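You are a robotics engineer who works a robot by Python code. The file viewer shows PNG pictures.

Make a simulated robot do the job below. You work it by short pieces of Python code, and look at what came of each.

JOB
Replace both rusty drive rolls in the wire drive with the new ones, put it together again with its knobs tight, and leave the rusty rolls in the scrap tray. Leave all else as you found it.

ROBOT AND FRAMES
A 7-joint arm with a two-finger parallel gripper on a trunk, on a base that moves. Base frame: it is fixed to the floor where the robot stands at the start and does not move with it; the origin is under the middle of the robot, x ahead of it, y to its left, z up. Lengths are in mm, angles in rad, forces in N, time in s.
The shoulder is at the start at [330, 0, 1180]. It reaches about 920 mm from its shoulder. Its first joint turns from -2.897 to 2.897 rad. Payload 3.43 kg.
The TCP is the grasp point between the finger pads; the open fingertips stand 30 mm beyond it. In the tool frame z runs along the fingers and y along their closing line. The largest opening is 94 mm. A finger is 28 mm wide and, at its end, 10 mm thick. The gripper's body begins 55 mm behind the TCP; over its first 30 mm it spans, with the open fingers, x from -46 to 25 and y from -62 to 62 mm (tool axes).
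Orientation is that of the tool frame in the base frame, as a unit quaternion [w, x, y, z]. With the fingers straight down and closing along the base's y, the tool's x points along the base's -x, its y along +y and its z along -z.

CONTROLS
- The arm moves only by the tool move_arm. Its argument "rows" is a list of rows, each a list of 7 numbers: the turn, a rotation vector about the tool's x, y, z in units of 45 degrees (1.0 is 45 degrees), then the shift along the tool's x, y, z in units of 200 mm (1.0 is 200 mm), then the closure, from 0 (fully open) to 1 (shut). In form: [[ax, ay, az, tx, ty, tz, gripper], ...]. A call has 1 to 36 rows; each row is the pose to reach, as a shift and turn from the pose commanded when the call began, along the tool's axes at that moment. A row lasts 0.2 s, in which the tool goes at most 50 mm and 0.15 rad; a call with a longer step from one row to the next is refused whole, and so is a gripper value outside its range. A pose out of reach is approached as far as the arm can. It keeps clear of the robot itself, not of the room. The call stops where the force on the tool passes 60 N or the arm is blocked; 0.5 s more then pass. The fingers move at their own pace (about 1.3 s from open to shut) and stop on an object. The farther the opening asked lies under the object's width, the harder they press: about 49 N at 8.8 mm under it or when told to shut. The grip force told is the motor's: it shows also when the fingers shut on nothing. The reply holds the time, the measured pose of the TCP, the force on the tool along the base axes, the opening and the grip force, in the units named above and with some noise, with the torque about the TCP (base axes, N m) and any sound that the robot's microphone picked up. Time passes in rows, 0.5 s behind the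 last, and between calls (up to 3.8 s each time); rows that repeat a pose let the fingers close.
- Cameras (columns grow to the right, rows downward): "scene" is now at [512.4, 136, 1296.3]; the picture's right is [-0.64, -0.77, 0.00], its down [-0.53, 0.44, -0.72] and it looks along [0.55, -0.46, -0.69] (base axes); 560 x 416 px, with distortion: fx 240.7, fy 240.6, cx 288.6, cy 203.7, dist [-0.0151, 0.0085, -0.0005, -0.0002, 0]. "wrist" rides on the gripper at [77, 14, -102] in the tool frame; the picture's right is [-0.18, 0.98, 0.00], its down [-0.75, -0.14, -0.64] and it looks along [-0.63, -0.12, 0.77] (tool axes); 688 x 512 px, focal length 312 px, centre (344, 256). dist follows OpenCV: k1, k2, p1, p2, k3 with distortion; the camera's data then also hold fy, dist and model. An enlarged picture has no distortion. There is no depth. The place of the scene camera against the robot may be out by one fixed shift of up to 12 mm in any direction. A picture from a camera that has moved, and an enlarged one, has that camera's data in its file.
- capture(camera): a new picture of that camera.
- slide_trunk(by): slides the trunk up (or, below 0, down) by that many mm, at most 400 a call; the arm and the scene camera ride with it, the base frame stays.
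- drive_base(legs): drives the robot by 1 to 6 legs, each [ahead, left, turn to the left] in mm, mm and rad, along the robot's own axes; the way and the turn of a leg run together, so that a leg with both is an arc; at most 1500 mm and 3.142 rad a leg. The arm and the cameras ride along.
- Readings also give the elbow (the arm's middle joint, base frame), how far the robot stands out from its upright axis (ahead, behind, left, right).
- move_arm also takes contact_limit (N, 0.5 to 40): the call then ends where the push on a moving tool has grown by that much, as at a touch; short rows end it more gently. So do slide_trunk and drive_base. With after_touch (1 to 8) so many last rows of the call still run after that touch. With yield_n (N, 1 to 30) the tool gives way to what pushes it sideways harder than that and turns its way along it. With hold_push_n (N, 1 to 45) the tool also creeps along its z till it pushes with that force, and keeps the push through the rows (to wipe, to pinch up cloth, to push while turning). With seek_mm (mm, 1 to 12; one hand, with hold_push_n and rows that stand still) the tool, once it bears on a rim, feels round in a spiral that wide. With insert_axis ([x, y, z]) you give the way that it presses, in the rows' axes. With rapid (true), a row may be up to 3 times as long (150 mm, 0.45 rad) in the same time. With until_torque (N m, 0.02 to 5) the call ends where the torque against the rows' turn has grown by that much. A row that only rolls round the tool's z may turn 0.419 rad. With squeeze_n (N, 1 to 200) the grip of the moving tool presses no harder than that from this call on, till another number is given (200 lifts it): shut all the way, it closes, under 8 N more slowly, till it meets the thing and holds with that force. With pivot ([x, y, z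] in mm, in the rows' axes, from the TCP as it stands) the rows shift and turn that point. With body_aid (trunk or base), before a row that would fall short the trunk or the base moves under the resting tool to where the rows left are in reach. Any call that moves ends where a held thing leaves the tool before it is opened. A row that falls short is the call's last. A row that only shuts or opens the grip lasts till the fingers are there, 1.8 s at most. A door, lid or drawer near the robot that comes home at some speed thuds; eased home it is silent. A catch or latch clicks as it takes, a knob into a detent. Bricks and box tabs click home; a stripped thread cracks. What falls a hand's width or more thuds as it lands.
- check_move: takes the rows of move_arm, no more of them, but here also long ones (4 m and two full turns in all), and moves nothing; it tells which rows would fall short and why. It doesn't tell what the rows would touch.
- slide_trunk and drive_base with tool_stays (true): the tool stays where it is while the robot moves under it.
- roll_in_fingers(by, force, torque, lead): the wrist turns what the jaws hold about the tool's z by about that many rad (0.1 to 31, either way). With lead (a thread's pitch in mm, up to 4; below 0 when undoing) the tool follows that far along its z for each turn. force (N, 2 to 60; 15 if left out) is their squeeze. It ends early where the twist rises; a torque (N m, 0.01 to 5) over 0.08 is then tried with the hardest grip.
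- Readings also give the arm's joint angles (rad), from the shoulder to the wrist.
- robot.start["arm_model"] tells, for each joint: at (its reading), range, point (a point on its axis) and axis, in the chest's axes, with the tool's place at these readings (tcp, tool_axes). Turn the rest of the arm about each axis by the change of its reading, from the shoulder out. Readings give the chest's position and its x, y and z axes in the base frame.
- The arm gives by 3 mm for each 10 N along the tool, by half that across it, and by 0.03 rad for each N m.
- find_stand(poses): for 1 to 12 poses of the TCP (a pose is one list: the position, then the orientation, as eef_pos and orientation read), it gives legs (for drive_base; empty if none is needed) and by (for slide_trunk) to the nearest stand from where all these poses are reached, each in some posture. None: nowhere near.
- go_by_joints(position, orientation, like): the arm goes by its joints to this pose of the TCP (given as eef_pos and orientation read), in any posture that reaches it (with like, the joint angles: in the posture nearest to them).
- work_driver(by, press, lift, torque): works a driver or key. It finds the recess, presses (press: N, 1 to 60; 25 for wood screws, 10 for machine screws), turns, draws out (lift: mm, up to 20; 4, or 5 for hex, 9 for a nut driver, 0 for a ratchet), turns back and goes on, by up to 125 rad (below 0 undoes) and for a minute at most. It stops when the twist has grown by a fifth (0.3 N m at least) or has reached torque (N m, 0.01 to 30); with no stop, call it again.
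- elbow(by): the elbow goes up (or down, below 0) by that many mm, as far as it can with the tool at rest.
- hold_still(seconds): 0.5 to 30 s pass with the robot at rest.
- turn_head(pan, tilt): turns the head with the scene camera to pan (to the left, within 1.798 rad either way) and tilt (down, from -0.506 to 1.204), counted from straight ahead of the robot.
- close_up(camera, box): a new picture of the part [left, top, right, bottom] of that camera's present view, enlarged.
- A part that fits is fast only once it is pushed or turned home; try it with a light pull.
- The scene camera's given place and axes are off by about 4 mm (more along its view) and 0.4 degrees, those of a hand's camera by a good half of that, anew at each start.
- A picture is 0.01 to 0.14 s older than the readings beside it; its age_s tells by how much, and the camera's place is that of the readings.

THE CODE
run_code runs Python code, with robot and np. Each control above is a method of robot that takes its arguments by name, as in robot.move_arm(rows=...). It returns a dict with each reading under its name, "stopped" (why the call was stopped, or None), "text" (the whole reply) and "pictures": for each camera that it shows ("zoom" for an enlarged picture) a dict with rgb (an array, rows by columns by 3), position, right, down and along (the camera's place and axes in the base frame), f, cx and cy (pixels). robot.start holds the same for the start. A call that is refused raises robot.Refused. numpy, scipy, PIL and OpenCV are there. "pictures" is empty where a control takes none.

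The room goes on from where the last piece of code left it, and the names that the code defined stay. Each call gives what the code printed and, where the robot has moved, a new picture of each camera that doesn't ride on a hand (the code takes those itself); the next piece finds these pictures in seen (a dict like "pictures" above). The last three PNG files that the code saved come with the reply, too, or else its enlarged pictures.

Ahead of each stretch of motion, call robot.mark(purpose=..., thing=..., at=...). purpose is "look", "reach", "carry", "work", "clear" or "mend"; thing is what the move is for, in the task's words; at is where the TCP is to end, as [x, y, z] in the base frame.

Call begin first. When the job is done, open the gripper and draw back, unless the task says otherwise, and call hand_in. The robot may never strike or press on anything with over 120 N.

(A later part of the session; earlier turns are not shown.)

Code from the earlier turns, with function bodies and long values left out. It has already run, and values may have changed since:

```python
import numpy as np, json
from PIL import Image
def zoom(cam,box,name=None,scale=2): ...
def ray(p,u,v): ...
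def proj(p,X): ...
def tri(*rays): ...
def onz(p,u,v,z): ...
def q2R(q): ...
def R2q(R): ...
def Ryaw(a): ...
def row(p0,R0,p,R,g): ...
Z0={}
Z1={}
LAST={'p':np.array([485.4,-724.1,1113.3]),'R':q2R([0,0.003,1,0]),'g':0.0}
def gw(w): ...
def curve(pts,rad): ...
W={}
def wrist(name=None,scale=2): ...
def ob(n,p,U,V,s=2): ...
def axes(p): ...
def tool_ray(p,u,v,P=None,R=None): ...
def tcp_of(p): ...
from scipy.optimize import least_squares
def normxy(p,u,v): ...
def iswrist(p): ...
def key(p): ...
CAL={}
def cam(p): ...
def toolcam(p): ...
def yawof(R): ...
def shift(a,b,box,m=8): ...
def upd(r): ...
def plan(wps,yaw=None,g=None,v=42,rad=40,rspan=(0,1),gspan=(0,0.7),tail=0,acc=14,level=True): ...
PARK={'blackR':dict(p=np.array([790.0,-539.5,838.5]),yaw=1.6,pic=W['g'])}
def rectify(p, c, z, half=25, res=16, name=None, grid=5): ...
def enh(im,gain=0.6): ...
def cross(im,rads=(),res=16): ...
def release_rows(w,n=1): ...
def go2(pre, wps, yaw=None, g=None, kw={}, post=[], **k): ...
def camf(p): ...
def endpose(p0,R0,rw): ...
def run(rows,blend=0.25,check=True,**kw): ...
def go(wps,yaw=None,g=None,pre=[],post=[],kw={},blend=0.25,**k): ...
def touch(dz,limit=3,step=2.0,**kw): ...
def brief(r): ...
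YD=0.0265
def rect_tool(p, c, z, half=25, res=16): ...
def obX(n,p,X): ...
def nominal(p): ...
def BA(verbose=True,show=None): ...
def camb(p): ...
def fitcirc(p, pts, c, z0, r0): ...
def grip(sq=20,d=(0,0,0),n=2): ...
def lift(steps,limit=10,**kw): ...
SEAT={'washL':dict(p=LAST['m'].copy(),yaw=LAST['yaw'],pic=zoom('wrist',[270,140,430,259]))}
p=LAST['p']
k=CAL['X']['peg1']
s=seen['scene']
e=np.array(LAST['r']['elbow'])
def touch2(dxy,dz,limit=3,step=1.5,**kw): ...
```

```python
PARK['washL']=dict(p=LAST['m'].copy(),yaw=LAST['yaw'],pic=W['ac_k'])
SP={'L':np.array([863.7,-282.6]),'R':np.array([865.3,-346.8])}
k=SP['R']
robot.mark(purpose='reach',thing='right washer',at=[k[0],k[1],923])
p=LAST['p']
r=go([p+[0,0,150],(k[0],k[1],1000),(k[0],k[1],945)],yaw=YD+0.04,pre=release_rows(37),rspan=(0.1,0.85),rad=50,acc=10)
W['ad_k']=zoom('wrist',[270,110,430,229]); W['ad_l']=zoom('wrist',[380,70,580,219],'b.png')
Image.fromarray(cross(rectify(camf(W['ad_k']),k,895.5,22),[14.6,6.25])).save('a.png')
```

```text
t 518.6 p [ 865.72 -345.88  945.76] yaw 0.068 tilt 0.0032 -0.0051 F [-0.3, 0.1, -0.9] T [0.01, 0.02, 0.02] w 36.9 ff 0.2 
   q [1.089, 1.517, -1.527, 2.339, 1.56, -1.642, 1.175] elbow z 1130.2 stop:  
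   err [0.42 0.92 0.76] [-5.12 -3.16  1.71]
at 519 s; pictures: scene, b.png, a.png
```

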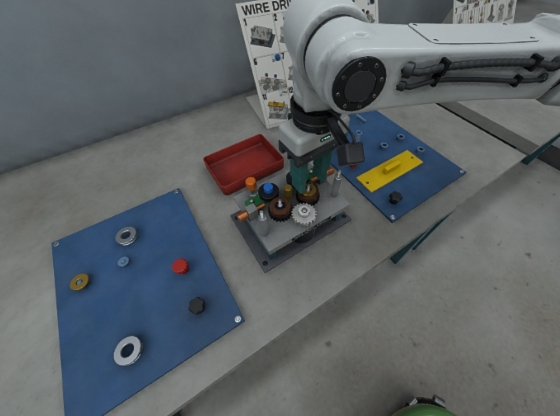

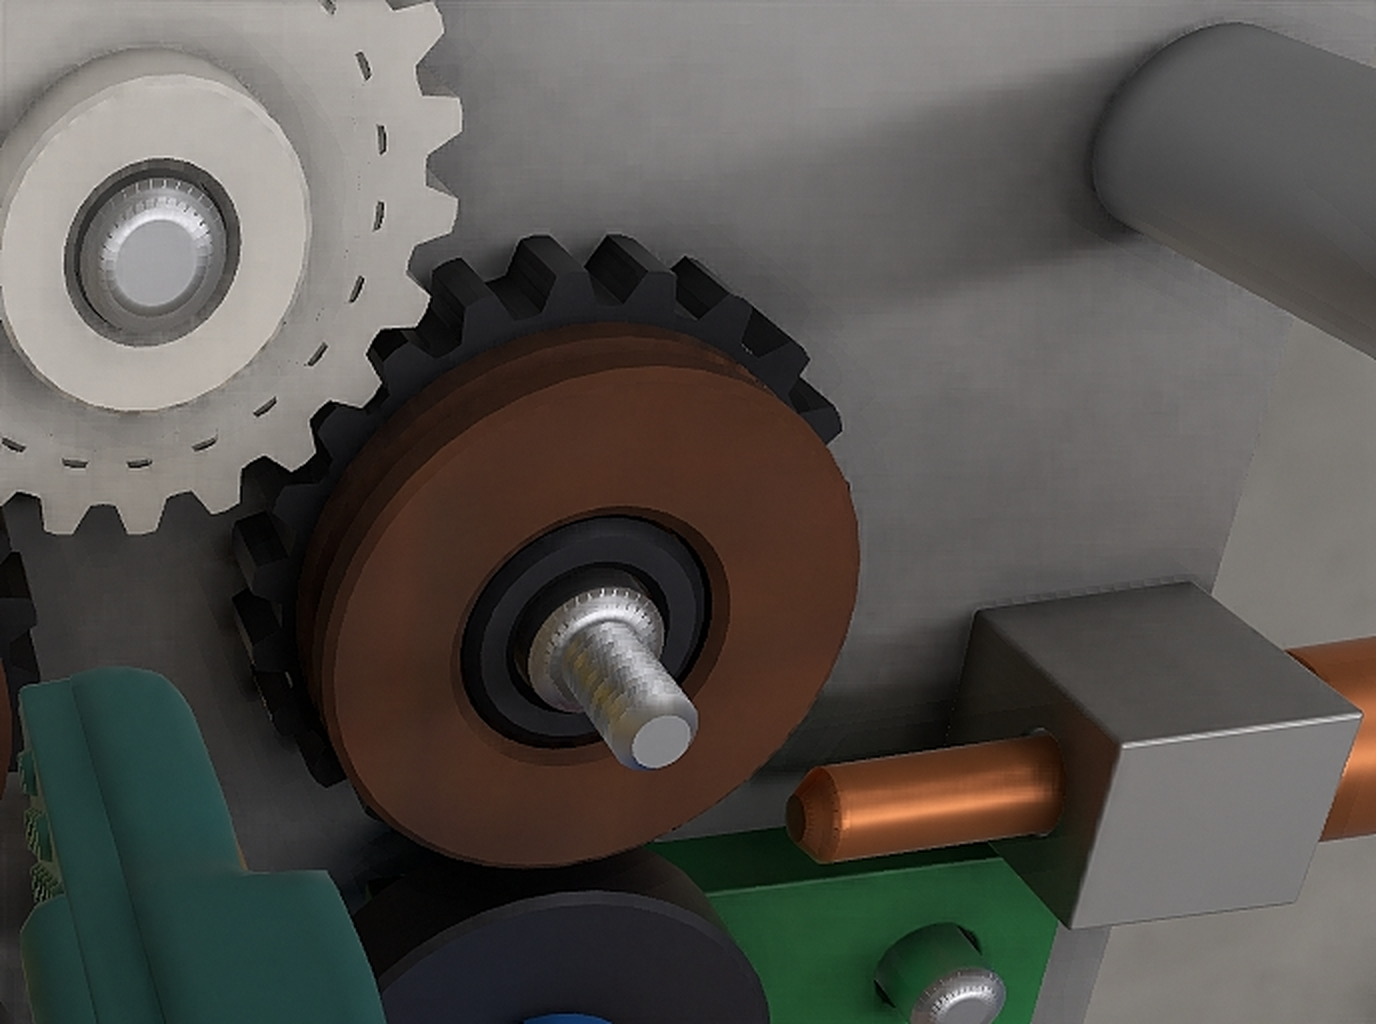

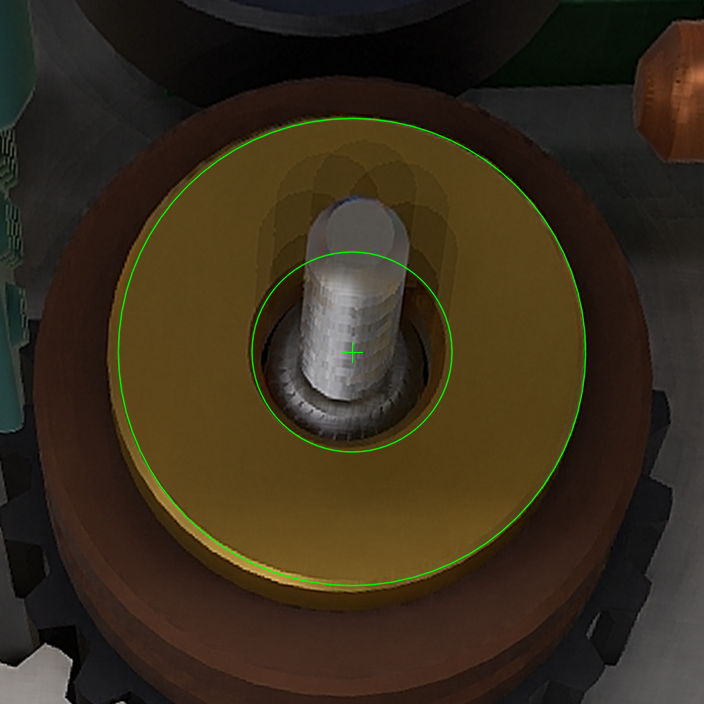

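```python
ob('spinL',W['ad_l'],661,741); ob('motor',W['ad_l'],156,262)
r=go([(k[0],k[1]+0.2,936),(k[0],k[1]+0.2,921.5)],yaw=YD+0.04,v=4.5,acc=4,rad=5,kw=dict(contact_limit=2.5))
W['ae_k']=zoom('wrist',[270,140,430,259])
Image.fromarray(cross(rect_tool(W['ae_k'],(0,0),26.8,22),[14.6,6.25])).save('a.png')
```

```text
t 520.2 p [ 866.9  -347.3   923.25] yaw 0.068 tilt 0.0021 -0.0042 F [-0.2, 0.1, 0.3] T [-0.02, 0.02, 0.01] w 36.9 ff 0.1 
   q [1.093, 1.48, -1.583, 2.334, 1.494, -1.627, 1.168] elbow z 1111.8 stop:  
   err [ 1.6  -0.7   1.75] [-4.18 -2.15  1.36]
at 520 s; pictures: scene, a.png
```

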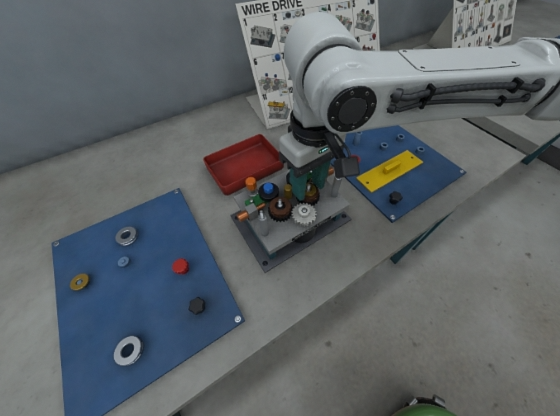

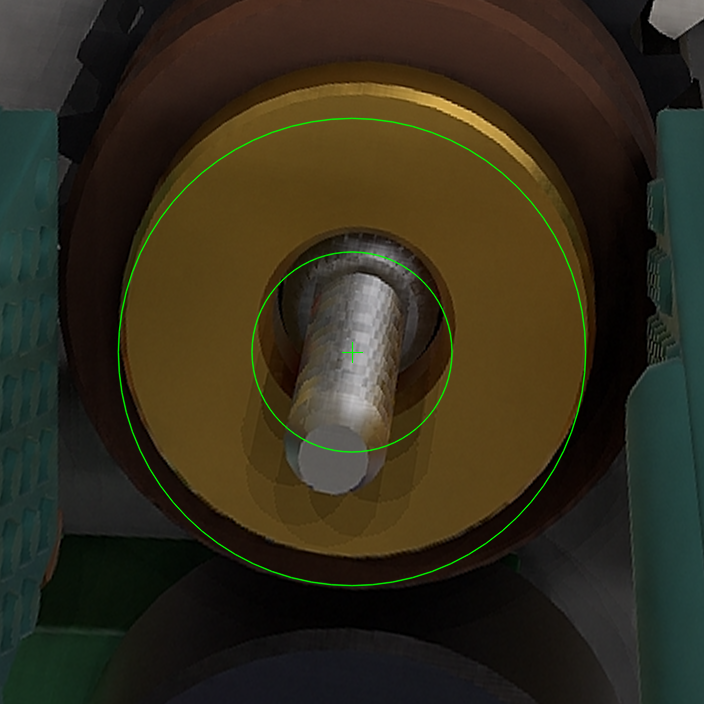

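```python
from scipy.ndimage import map_coordinates, gaussian_filter
def circfit(im,c0,r0,res=16,w=0.6,angs=None):
    # c0: (up, right) offset in mm from the picture's middle; returns (up,right,r)
    g=gaussian_filter(im.astype(float),(1,1,0)); n=im.shape[0]/2-0.5; c=np.array(c0,float); r_=r0
    A=np.radians(np.arange(0,360,4) if angs is None else np.array(angs))
    for ww in (w,w*0.6):
        t=np.arange(-ww,ww,0.02); P=[]
        for a in A:
            up=c[0]+(r_+t)*np.cos(a); rt=c[1]+(r_+t)*np.sin(a)
            v=np.stack([map_coordinates(g[...,j],[n-up*res,n+rt*res],order=1) for j in range(3)])
            d=np.linalg.norm(np.gradient(v,axis=1),axis=0); i=d.argmax(); P.append((up[i],rt[i]))
        P=np.array(P); s=least_squares(lambda x:np.linalg.norm(P-x[:2],axis=1)-x[2],[*c,r_],loss='cauchy',f_scale=0.05); c,r_=s.x[:2],s.x[2]
    return np.r_[c,r_,np.median(np.abs(s.fun))]
print('left held',circfit(rect_tool(W['z_k'],(0,0),27.3,22),(0.65,0),6.25,w=0.3),'now',circfit(rect_tool(W['ae_k'],(0,0),27.3,22),(1.3,0.25),6.15,w=0.3))
r=touch2((-0.7,0),3,limit=2,step=0.75)
r=grip(20,(0,0,0.4))
SEAT['washR']=dict(p=LAST['m'].copy(),yaw=LAST['yaw'],pic=zoom('wrist',[270,140,430,259]))
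robot.mark(purpose='carry',thing='right washer',at=[956.6,17.3,844])
r=lift([2,5,9,14,19,24])
W['af_k']=zoom('wrist',[270,140,430,259])
Image.fromarray(np.hstack([cross(rect_tool(SEAT['washR']['pic'],(0,0),27.3,22),[14.6,6.25]),cross(rect_tool(W['af_k'],(0,0),27.3,22),[14.6,6.25])])).save('a.png')
```

```text
left held [ 0.73 -0.08  6.22  0.02] now [1.38 0.25 6.19 0.01]
t 521.2 p [ 866.69 -347.25  922.32] yaw 0.069 tilt 0.0043 -0.0037 F [1.1, -0.7, 1.6] T [0.02, -0.03, -0.02] w 36.8 ff 0.1 
   q [1.093, 1.478, -1.585, 2.335, 1.491, -1.627, 1.169] elbow z 1111.6 stop: stopped in row 3: the force on the tool changed by as much as was asked; the commanded pose now lies on the row's line, as far along as the tool got 
t 522.7 p [ 866.3  -346.37  923.22] yaw 0.068 tilt 0.0021 -0.0026 F [-0.8, -0.1, -0.2] T [0.01, 0.02, 0.0] w 29.1 ff 16.3 
   q [1.093, 1.48, -1.583, 2.334, 1.494, -1.627, 1.168] elbow z 1112.4 stop:  {'mean force': [-0.28, 0.42, 0.11]}
   err [-0.39  0.87  0.5 ] [ 1.04  2.24 -0.68]
t 524.3 p [ 866.44 -345.98  946.82] yaw 0.068 tilt 0.0029 -0.0025 F [0.1, 0.2, -1.7] T [0.01, -0.01, 0.02] w 29.1 ff 16.7 
   q [1.089, 1.511, -1.518, 2.337, 1.56, -1.651, 1.173] elbow z 1125.5 stop:  
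   err [-0.15  1.05 -0.02] [ 0.94  0.84 -0.53]
at 524 s; pictures: scene, a.png
```

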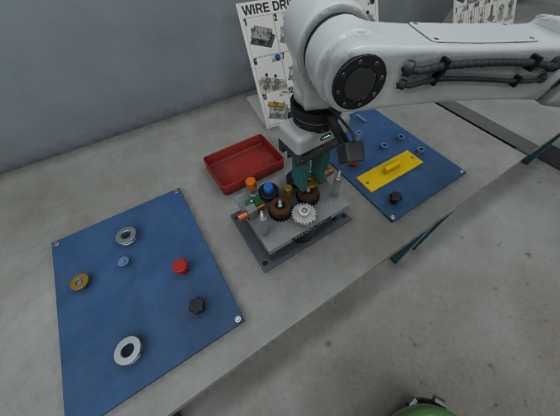

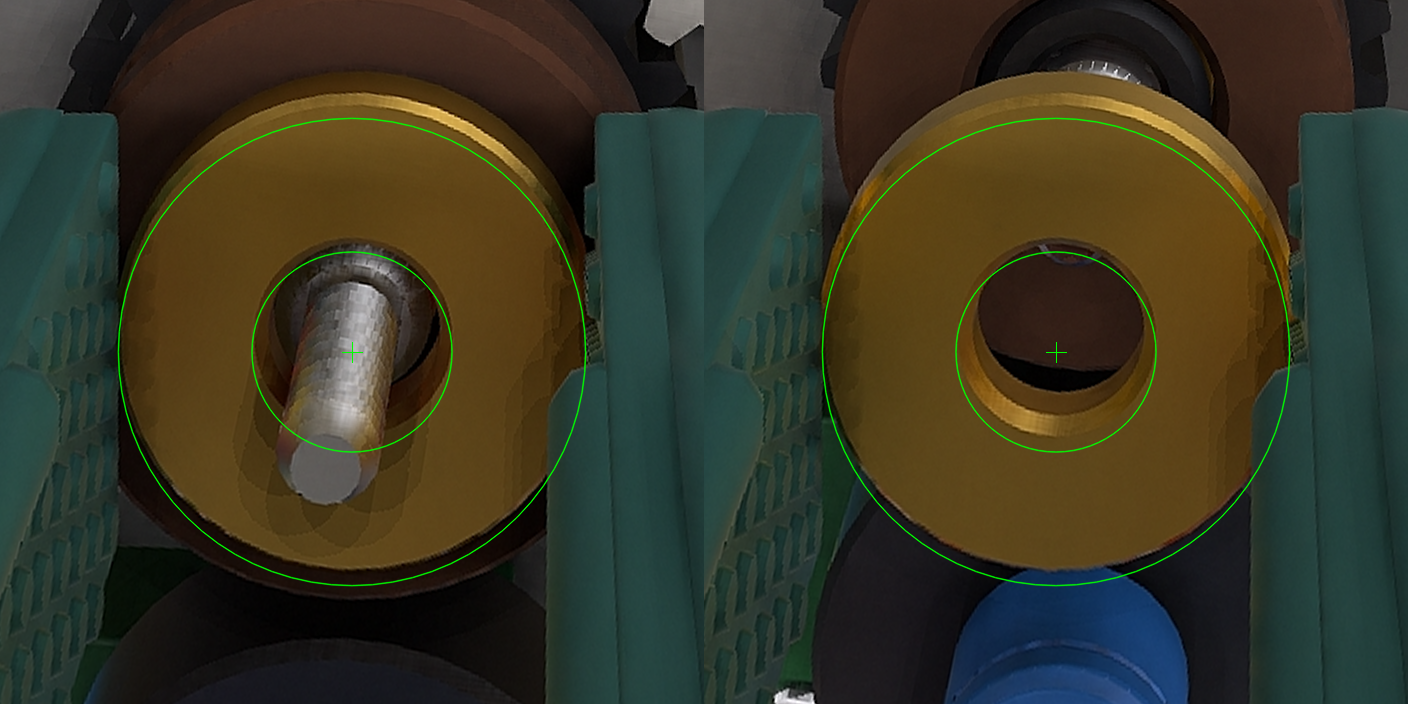

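```python
p=LAST['p']; k=np.array([957.6,17.6])
r=go([p+[0,0,50],(k[0],k[1],990),(k[0],k[1],850)],yaw=0.0,rad=55,acc=8)
W['ag_k']=zoom('wrist',[270,140,430,259])
Image.fromarray(cross(enh(rect_tool(W['ag_k'],(0.9,0),LAST['m'][2]-815.6,22),0.45),[3.45,4.3])).save('a.png')
```

```text
t 528.3 p [956.05  17.8  849.91] yaw -0.001 tilt -0.0052 -0.0011 F [-0.3, 0.0, 0.8] T [-0.01, 0.01, -0.04] w 29.1 ff 16.2 
   q [0.065, 1.436, -1.665, 1.543, 1.443, -1.473, 1.487] elbow z 1090.6 stop:  
   err [-1.55  0.2  -0.09] [-1.11  5.19 -1.26]
at 528 s; pictures: scene, a.png
```

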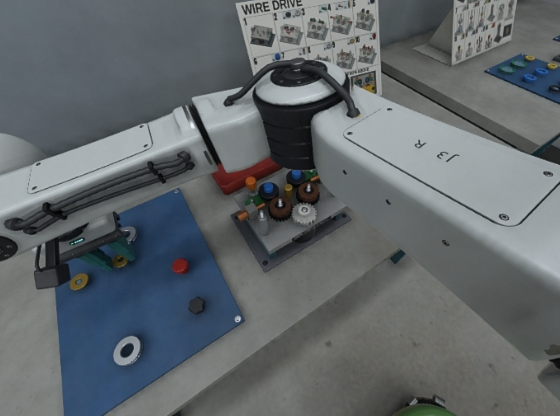

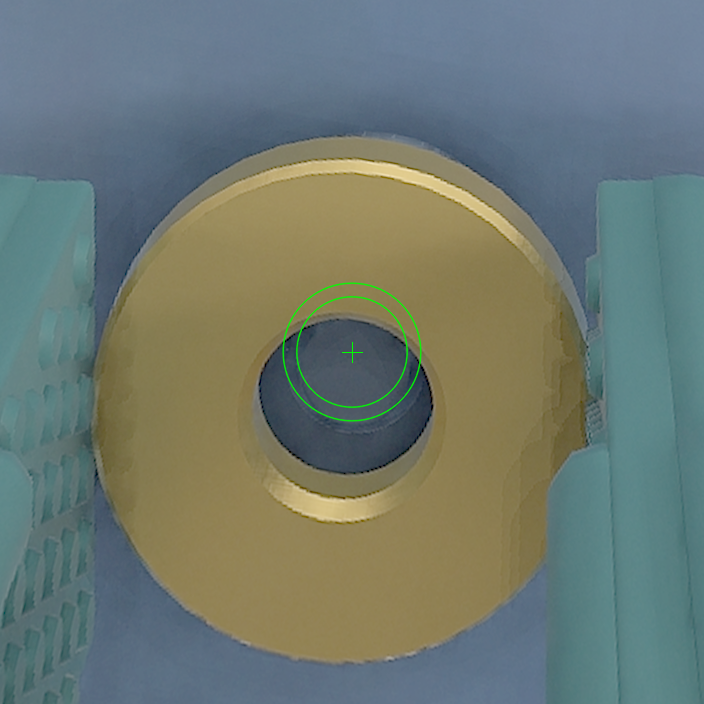

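```python
r=touch2((0.5,0.1),9,limit=2.5,step=1.2)
W['ah_k']=zoom('wrist',[270,140,430,259])
Image.fromarray(cross(enh(rect_tool(W['ah_k'],(0.9,0),27.3,22)),[14.6,6.25])).save('a.png')
Z1['tray2']=zoom('scene',[195,120,295,194],'b.png')
```

```text
t 530.3 p [956.99  17.38 843.89] yaw -0.001 tilt -0.0055 -0.0034 F [-0.5, 0.3, 1.0] T [-0.01, 0.02, 0.02] w 29.1 ff 15.7 
   q [0.061, 1.428, -1.67, 1.532, 1.436, -1.47, 1.482] elbow z 1089.1 stop: stopped in row 7: the force on the tool changed by as much as was asked; the commanded pose now lies on the row's line, as far along as the tool got
at 530 s; pictures: scene, a.png, b.png
```

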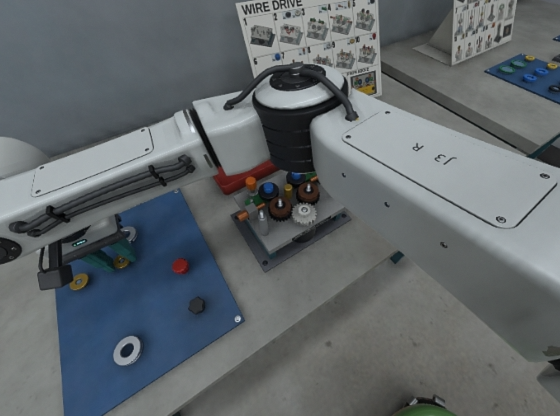

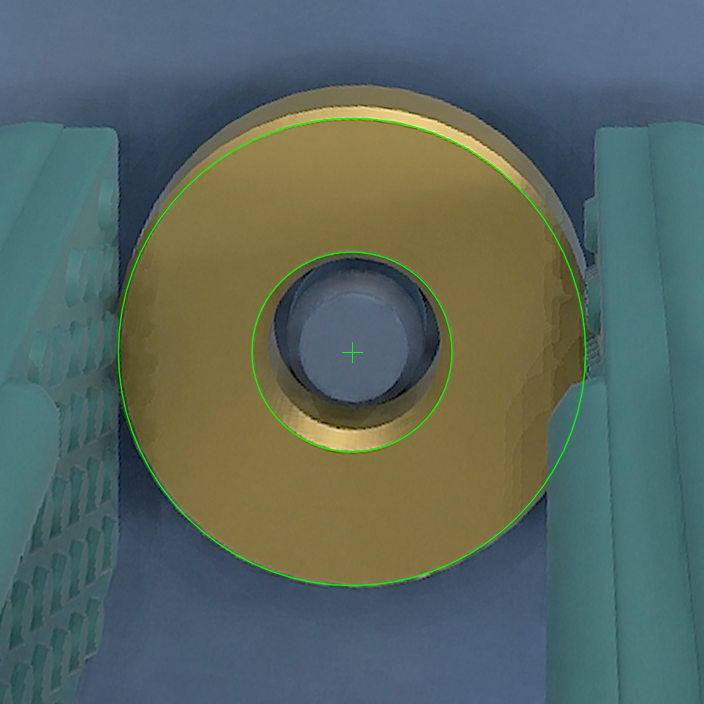

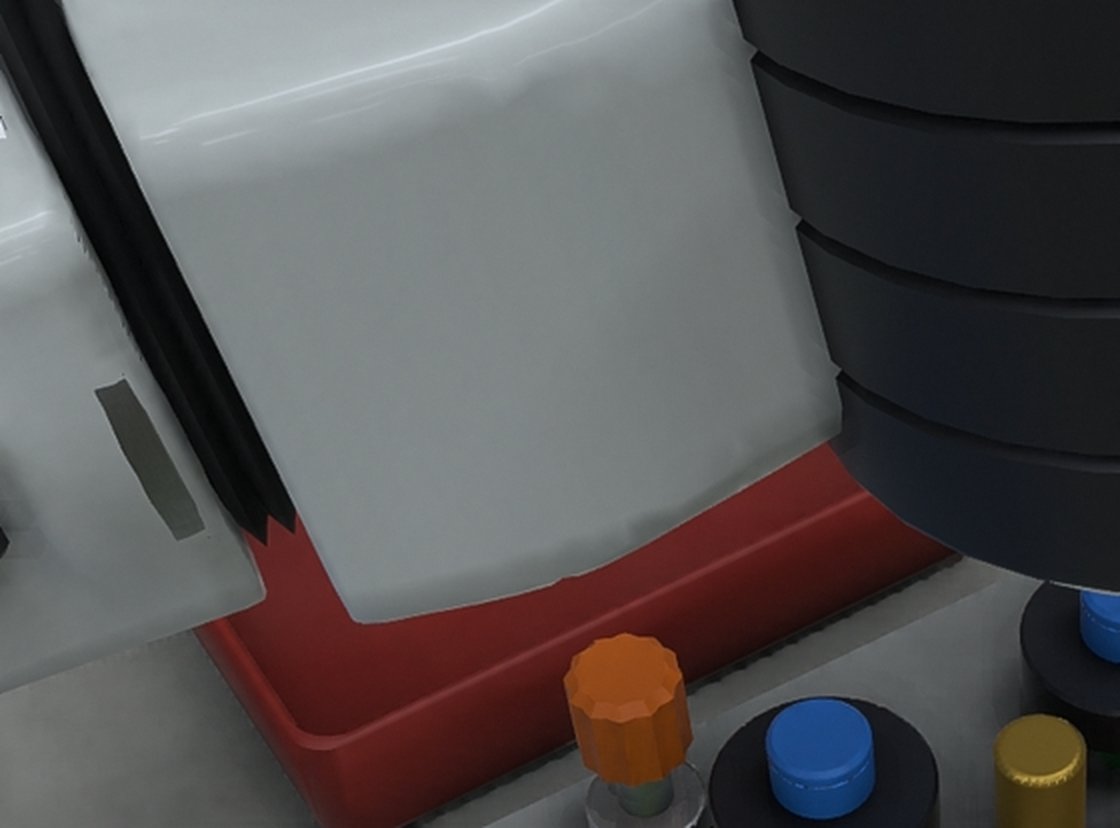

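```python
PARK['washR']=dict(p=LAST['m'].copy(),yaw=LAST['yaw'],pic=W['ah_k'])
for n,a,b in [('tray BL',(73,187),(138,366)),('tray FL',(200,279),(352,683)),('tray FR',(414,162),(992,362)),('tray BR',(284,89),(742,97))]:
    print(n,tri(ray(camb(Z0['tray']),*a),ray(camb(Z1['tray']),b[0]/2,b[1]/2))[0])
k=SP['L']
robot.mark(purpose='reach',thing='left rusty roll',at=[k[0],k[1],913])
p=LAST['p']
r=go([p+[0,0,150],(k[0],k[1],1000),(k[0],k[1],938)],yaw=YD-0.04,g=gw(48),gspan=(0.15,0.6),pre=release_rows(37),rspan=(0.1,0.85),rad=50,acc=9)
W['ai_k']=zoom('wrist',[255,110,445,251],'b.png')
Image.fromarray(cross(enh(rectify(camf(W['ai_k']),k,892,24)),[19.3,9.9])).save('a.png')
```

```text
tray BL [1119.82 -211.17  836.3 ]
tray FL [1008.91 -217.45  834.12]
tray FR [1018.33 -381.42  834.07]
tray BR [1130.25 -374.67  834.23]
t 534.3 p [ 864.83 -284.06  937.76] yaw -0.009 tilt 0.0028 0.0029 F [0.8, 0.3, -0.1] T [0.0, -0.01, -0.01] w 48.1 ff 0.0 
   q [0.944, 1.491, -1.545, 2.346, 1.527, -1.641, 1.403] elbow z 1120.2 stop:  
   err [ 1.13 -1.46 -0.24] [ 2.91 -2.85  4.33]
at 534 s; pictures: scene, b.png, a.png
```

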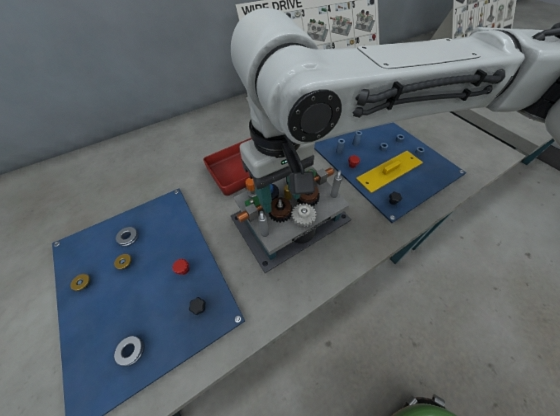

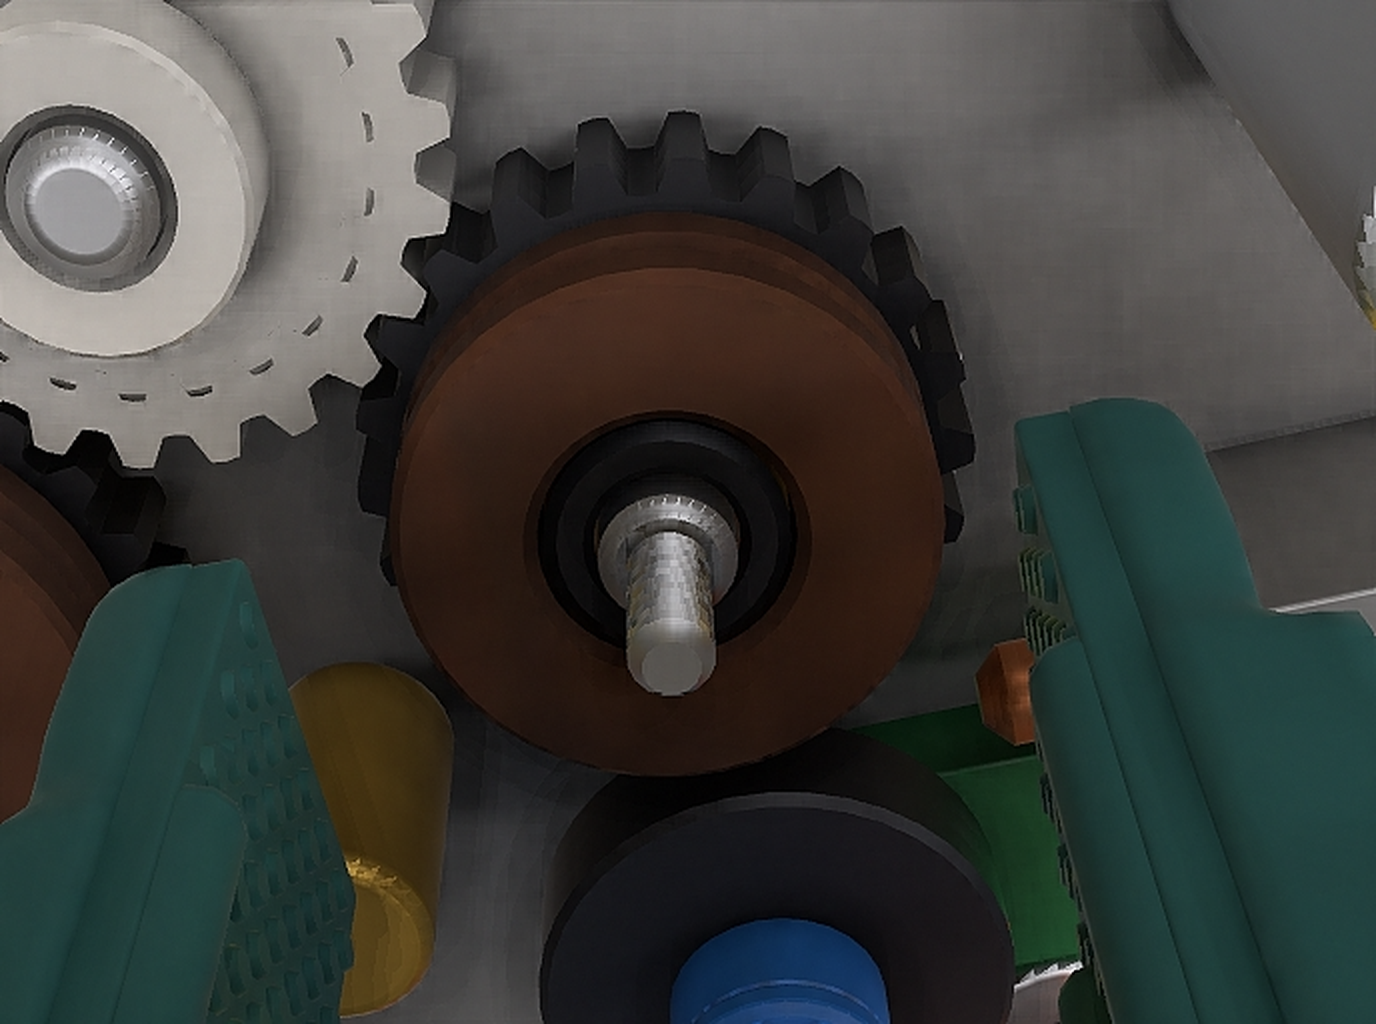

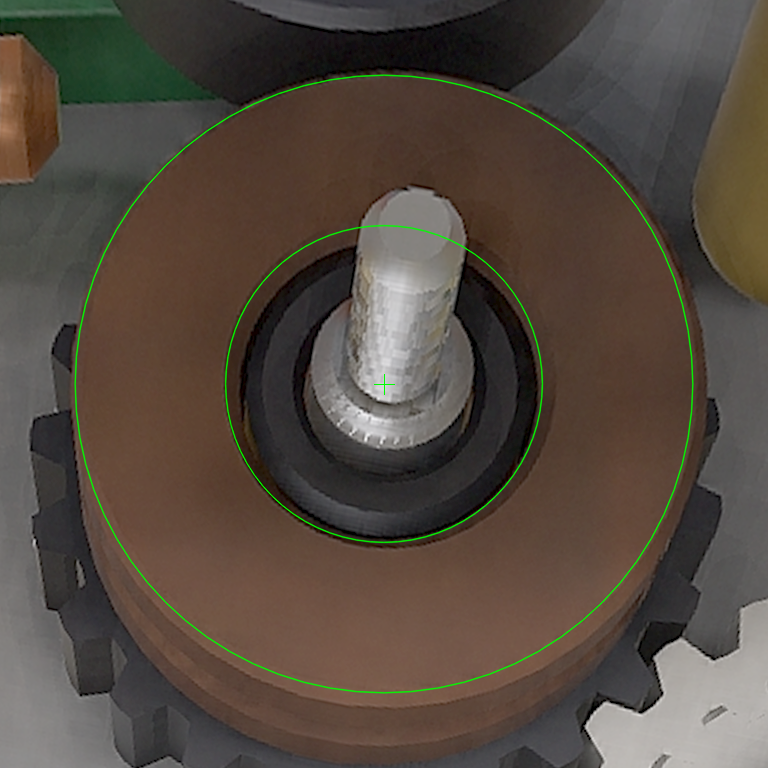

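```python
r=go([(863.2,-282.7,928),(863.2,-282.7,913.3)],yaw=YD-0.04,v=4.8,acc=4,rad=5,kw=dict(contact_limit=3))
W['aj_k']=zoom('wrist',[255,140,445,281])
Image.fromarray(cross(enh(rect_tool(W['aj_k'],(0,0),LAST['m'][2]-892,30)),[19.3,10.3])).save('a.png')
Z1['aj']=zoom('scene',[235,170,328,239],'b.png')
```

```text
t 536.0 p [ 862.94 -284.01  911.35] yaw -0.010 tilt 0.0025 0.0031 F [0.5, 0.0, 0.9] T [-0.02, 0.0, 0.0] w 48.1 ff 0.0 
   q [0.948, 1.464, -1.613, 2.344, 1.463, -1.611, 1.401] elbow z 1106.5 stop:  
   err [-0.26 -1.31 -1.95] [ 3.14 -2.55  3.87]
at 536 s; pictures: scene, a.png, b.png
```

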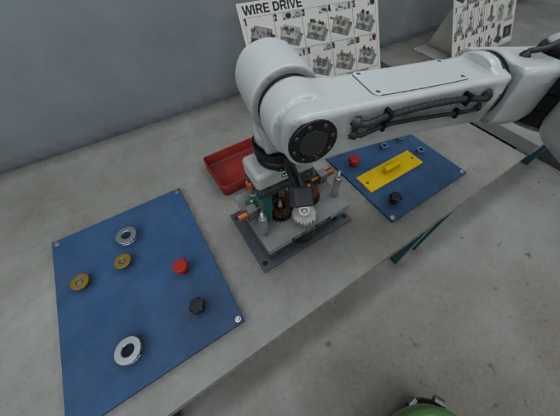

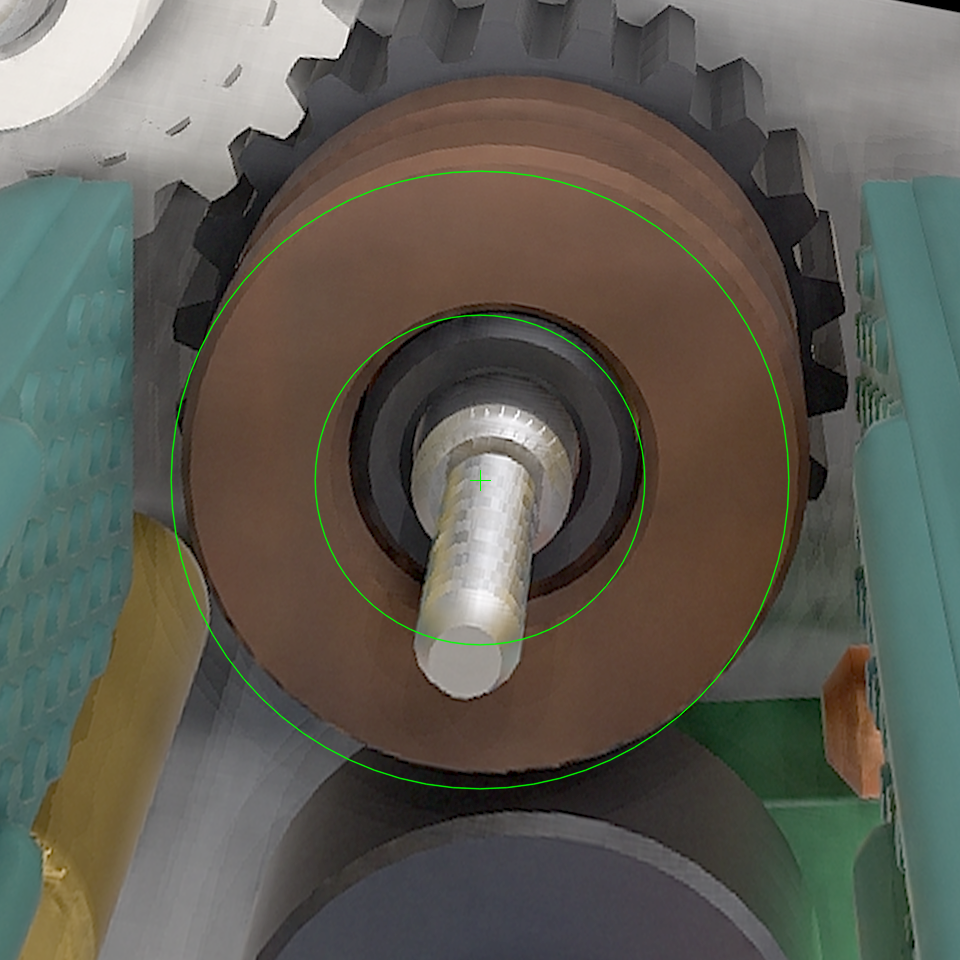

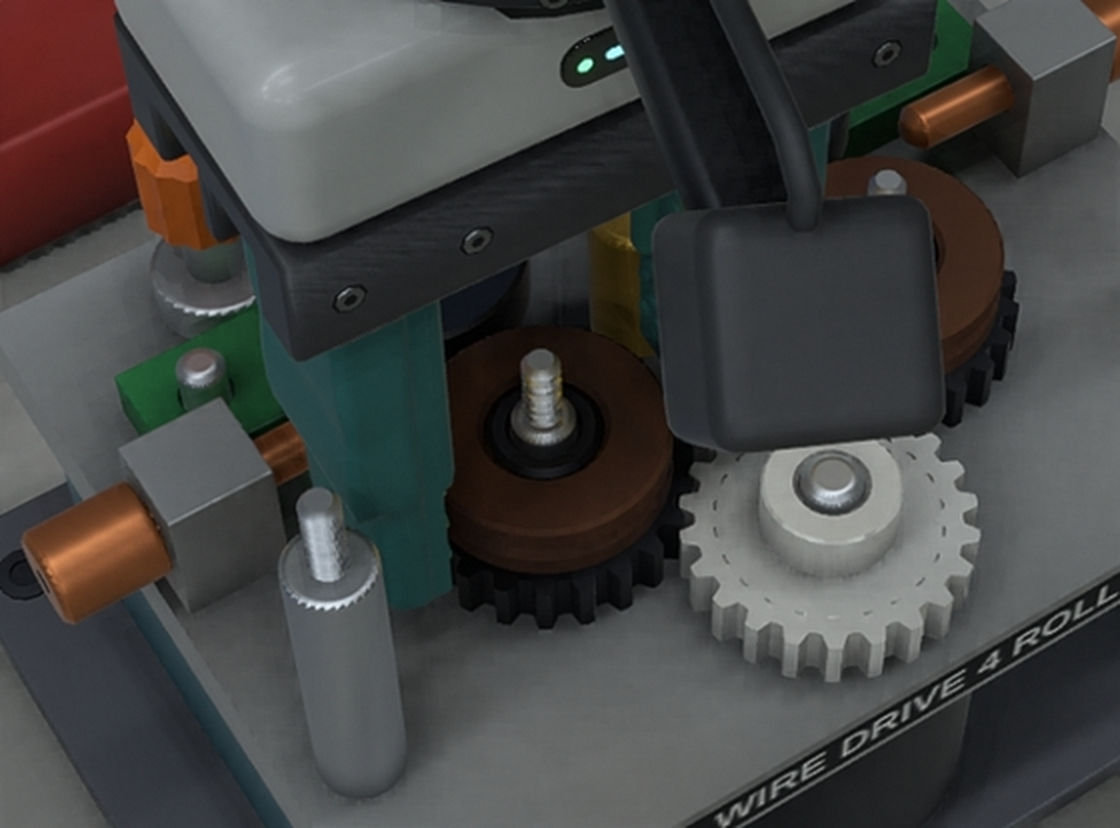

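```python
r=grip(25,(0.2,0.9,0),n=4)
SEAT['rollL']=dict(p=LAST['m'].copy(),yaw=LAST['yaw'],pic=zoom('wrist',[255,140,445,281]))
Image.fromarray(cross(enh(rect_tool(SEAT['rollL']['pic'],(0,0),21,24)),[19.3,10.3])).save('a.png')
```

```text
t 537.9 p [ 864.19 -282.06  913.39] yaw -0.010 tilt 0.0025 0.0038 F [-1.0, -1.0, 1.9] T [-0.02, -0.02, -0.03] w 39.4 ff 22.1 
   q [0.942, 1.464, -1.609, 2.342, 1.464, -1.613, 1.405] elbow z 1108.1 stop:  {'mean force': [-0.59, -1.23, 0.8]}
   err [0.85 0.06 0.58] [ 3.05 -1.89  2.75]
at 538 s; pictures: scene, a.png
```

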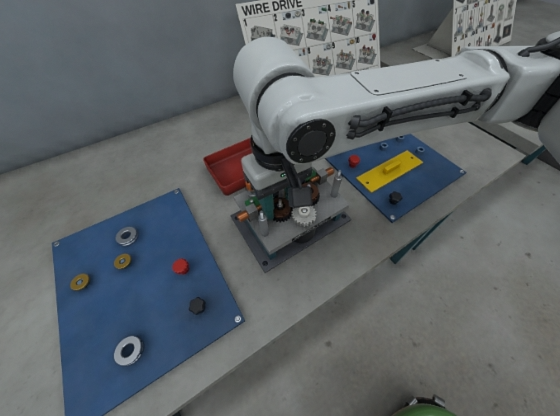

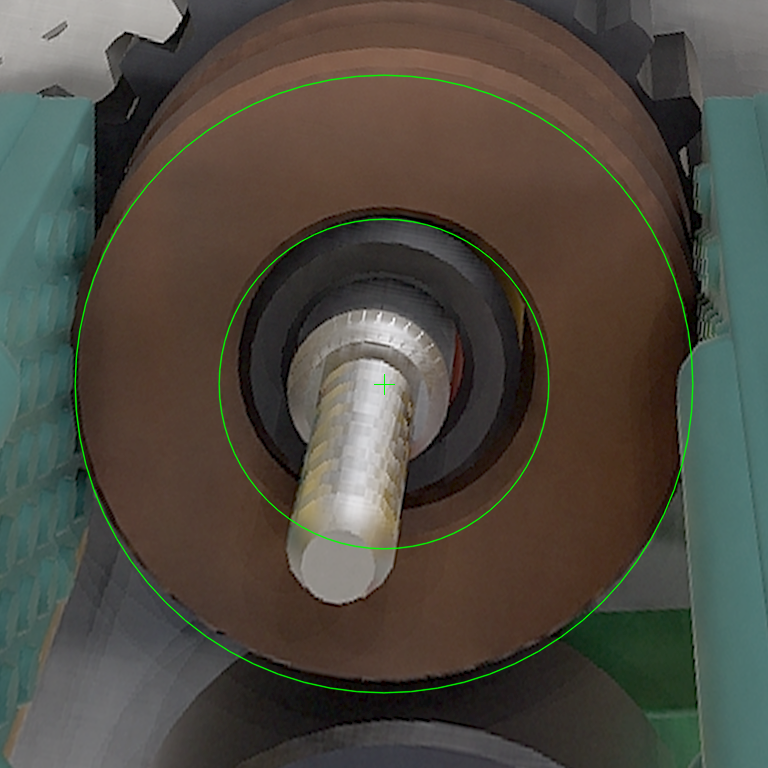

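```python
robot.mark(purpose='carry',thing='left rusty roll',at=[1055,-268,839])
p=LAST['p']
r=run([row(p,LAST['R'],p+[-0.2,-0.7,d],LAST['R'],1) for d in (0.3,2,5,9,14,19,24,29,34)],check=False,contact_limit=10)
W['ak_k']=zoom('wrist',[255,110,445,251],'a.png')
Z1['ak']=zoom('scene',[235,170,328,239],'b.png')
```

```text
t 540.0 p [ 862.72 -282.69  945.82] yaw -0.010 tilt 0.0032 0.0026 F [-1.0, 0.8, -1.2] T [-0.01, 0.02, 0.0] w 39.4 ff 21.4 
   q [0.939, 1.506, -1.524, 2.349, 1.555, -1.646, 1.414] elbow z 1125.9 stop:  
   err [-0.63  0.13 -1.14] [ 1.07 -2.05  2.23]
at 540 s; pictures: scene, a.png, b.png
```

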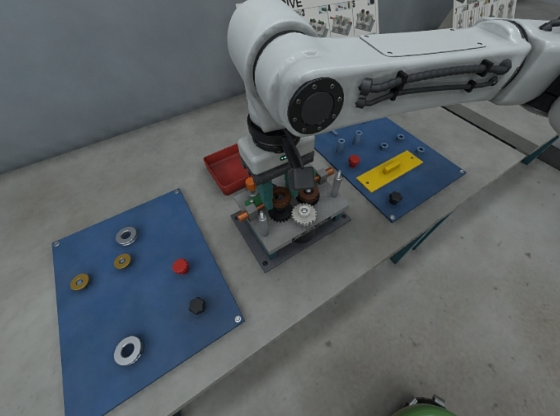

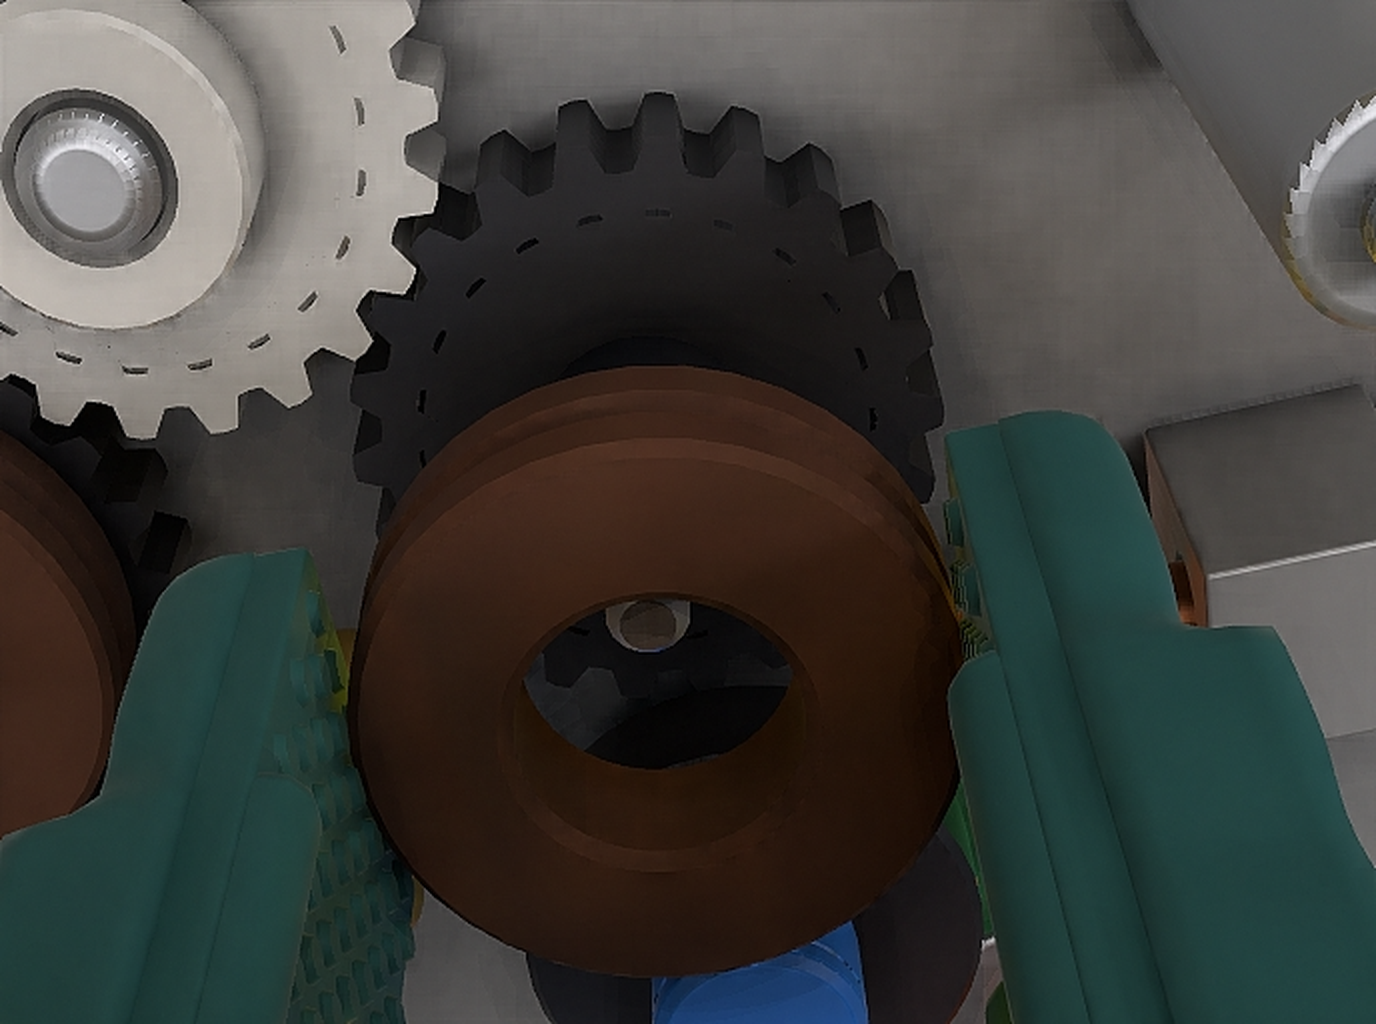

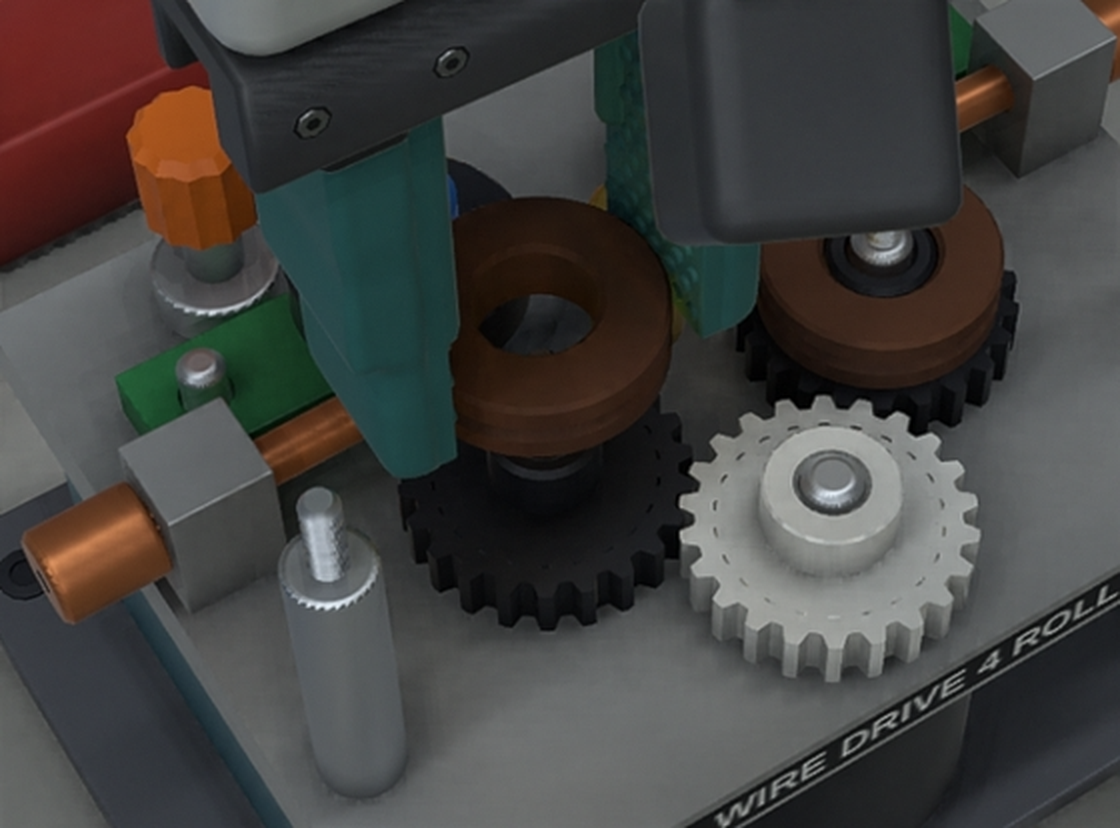

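```python
p=LAST['p']
r=go([p+[0,0,32],(1058,-268,975),(1058,-268,850)],yaw=0.05,rad=45,acc=10)
W['al']=wrist('b.png')
r=touch(18,limit=3)
W['am']=wrist('a.png')
```

```text
t 542.8 p [1058.49 -270.13  849.53] yaw 0.043 tilt 0.0023 0.0069 F [0.2, 0.9, 0.1] T [0.01, 0.0, 0.0] w 39.4 ff 21.9 
   q [0.574, 1.405, -1.632, 1.525, 1.41, -1.497, 0.913] elbow z 1085.2 stop:  
   err [ 0.49 -2.13 -0.47] [ 6.94 -2.26 -7.26]
t 545.0 p [1057.52 -268.67  837.22] yaw 0.044 tilt 0.0013 0.0078 F [-0.7, -0.4, -1.2] T [-0.01, -0.01, 0.0] w 39.4 ff 22.1 
   q [0.569, 1.386, -1.641, 1.511, 1.393, -1.485, 0.908] elbow z 1076.5 stop: stopped in row 9: the force on the tool changed by as much as was asked; the commanded pose now lies on the row's line, as far along as the tool got
at 545 s; pictures: scene, b.png, a.png
```

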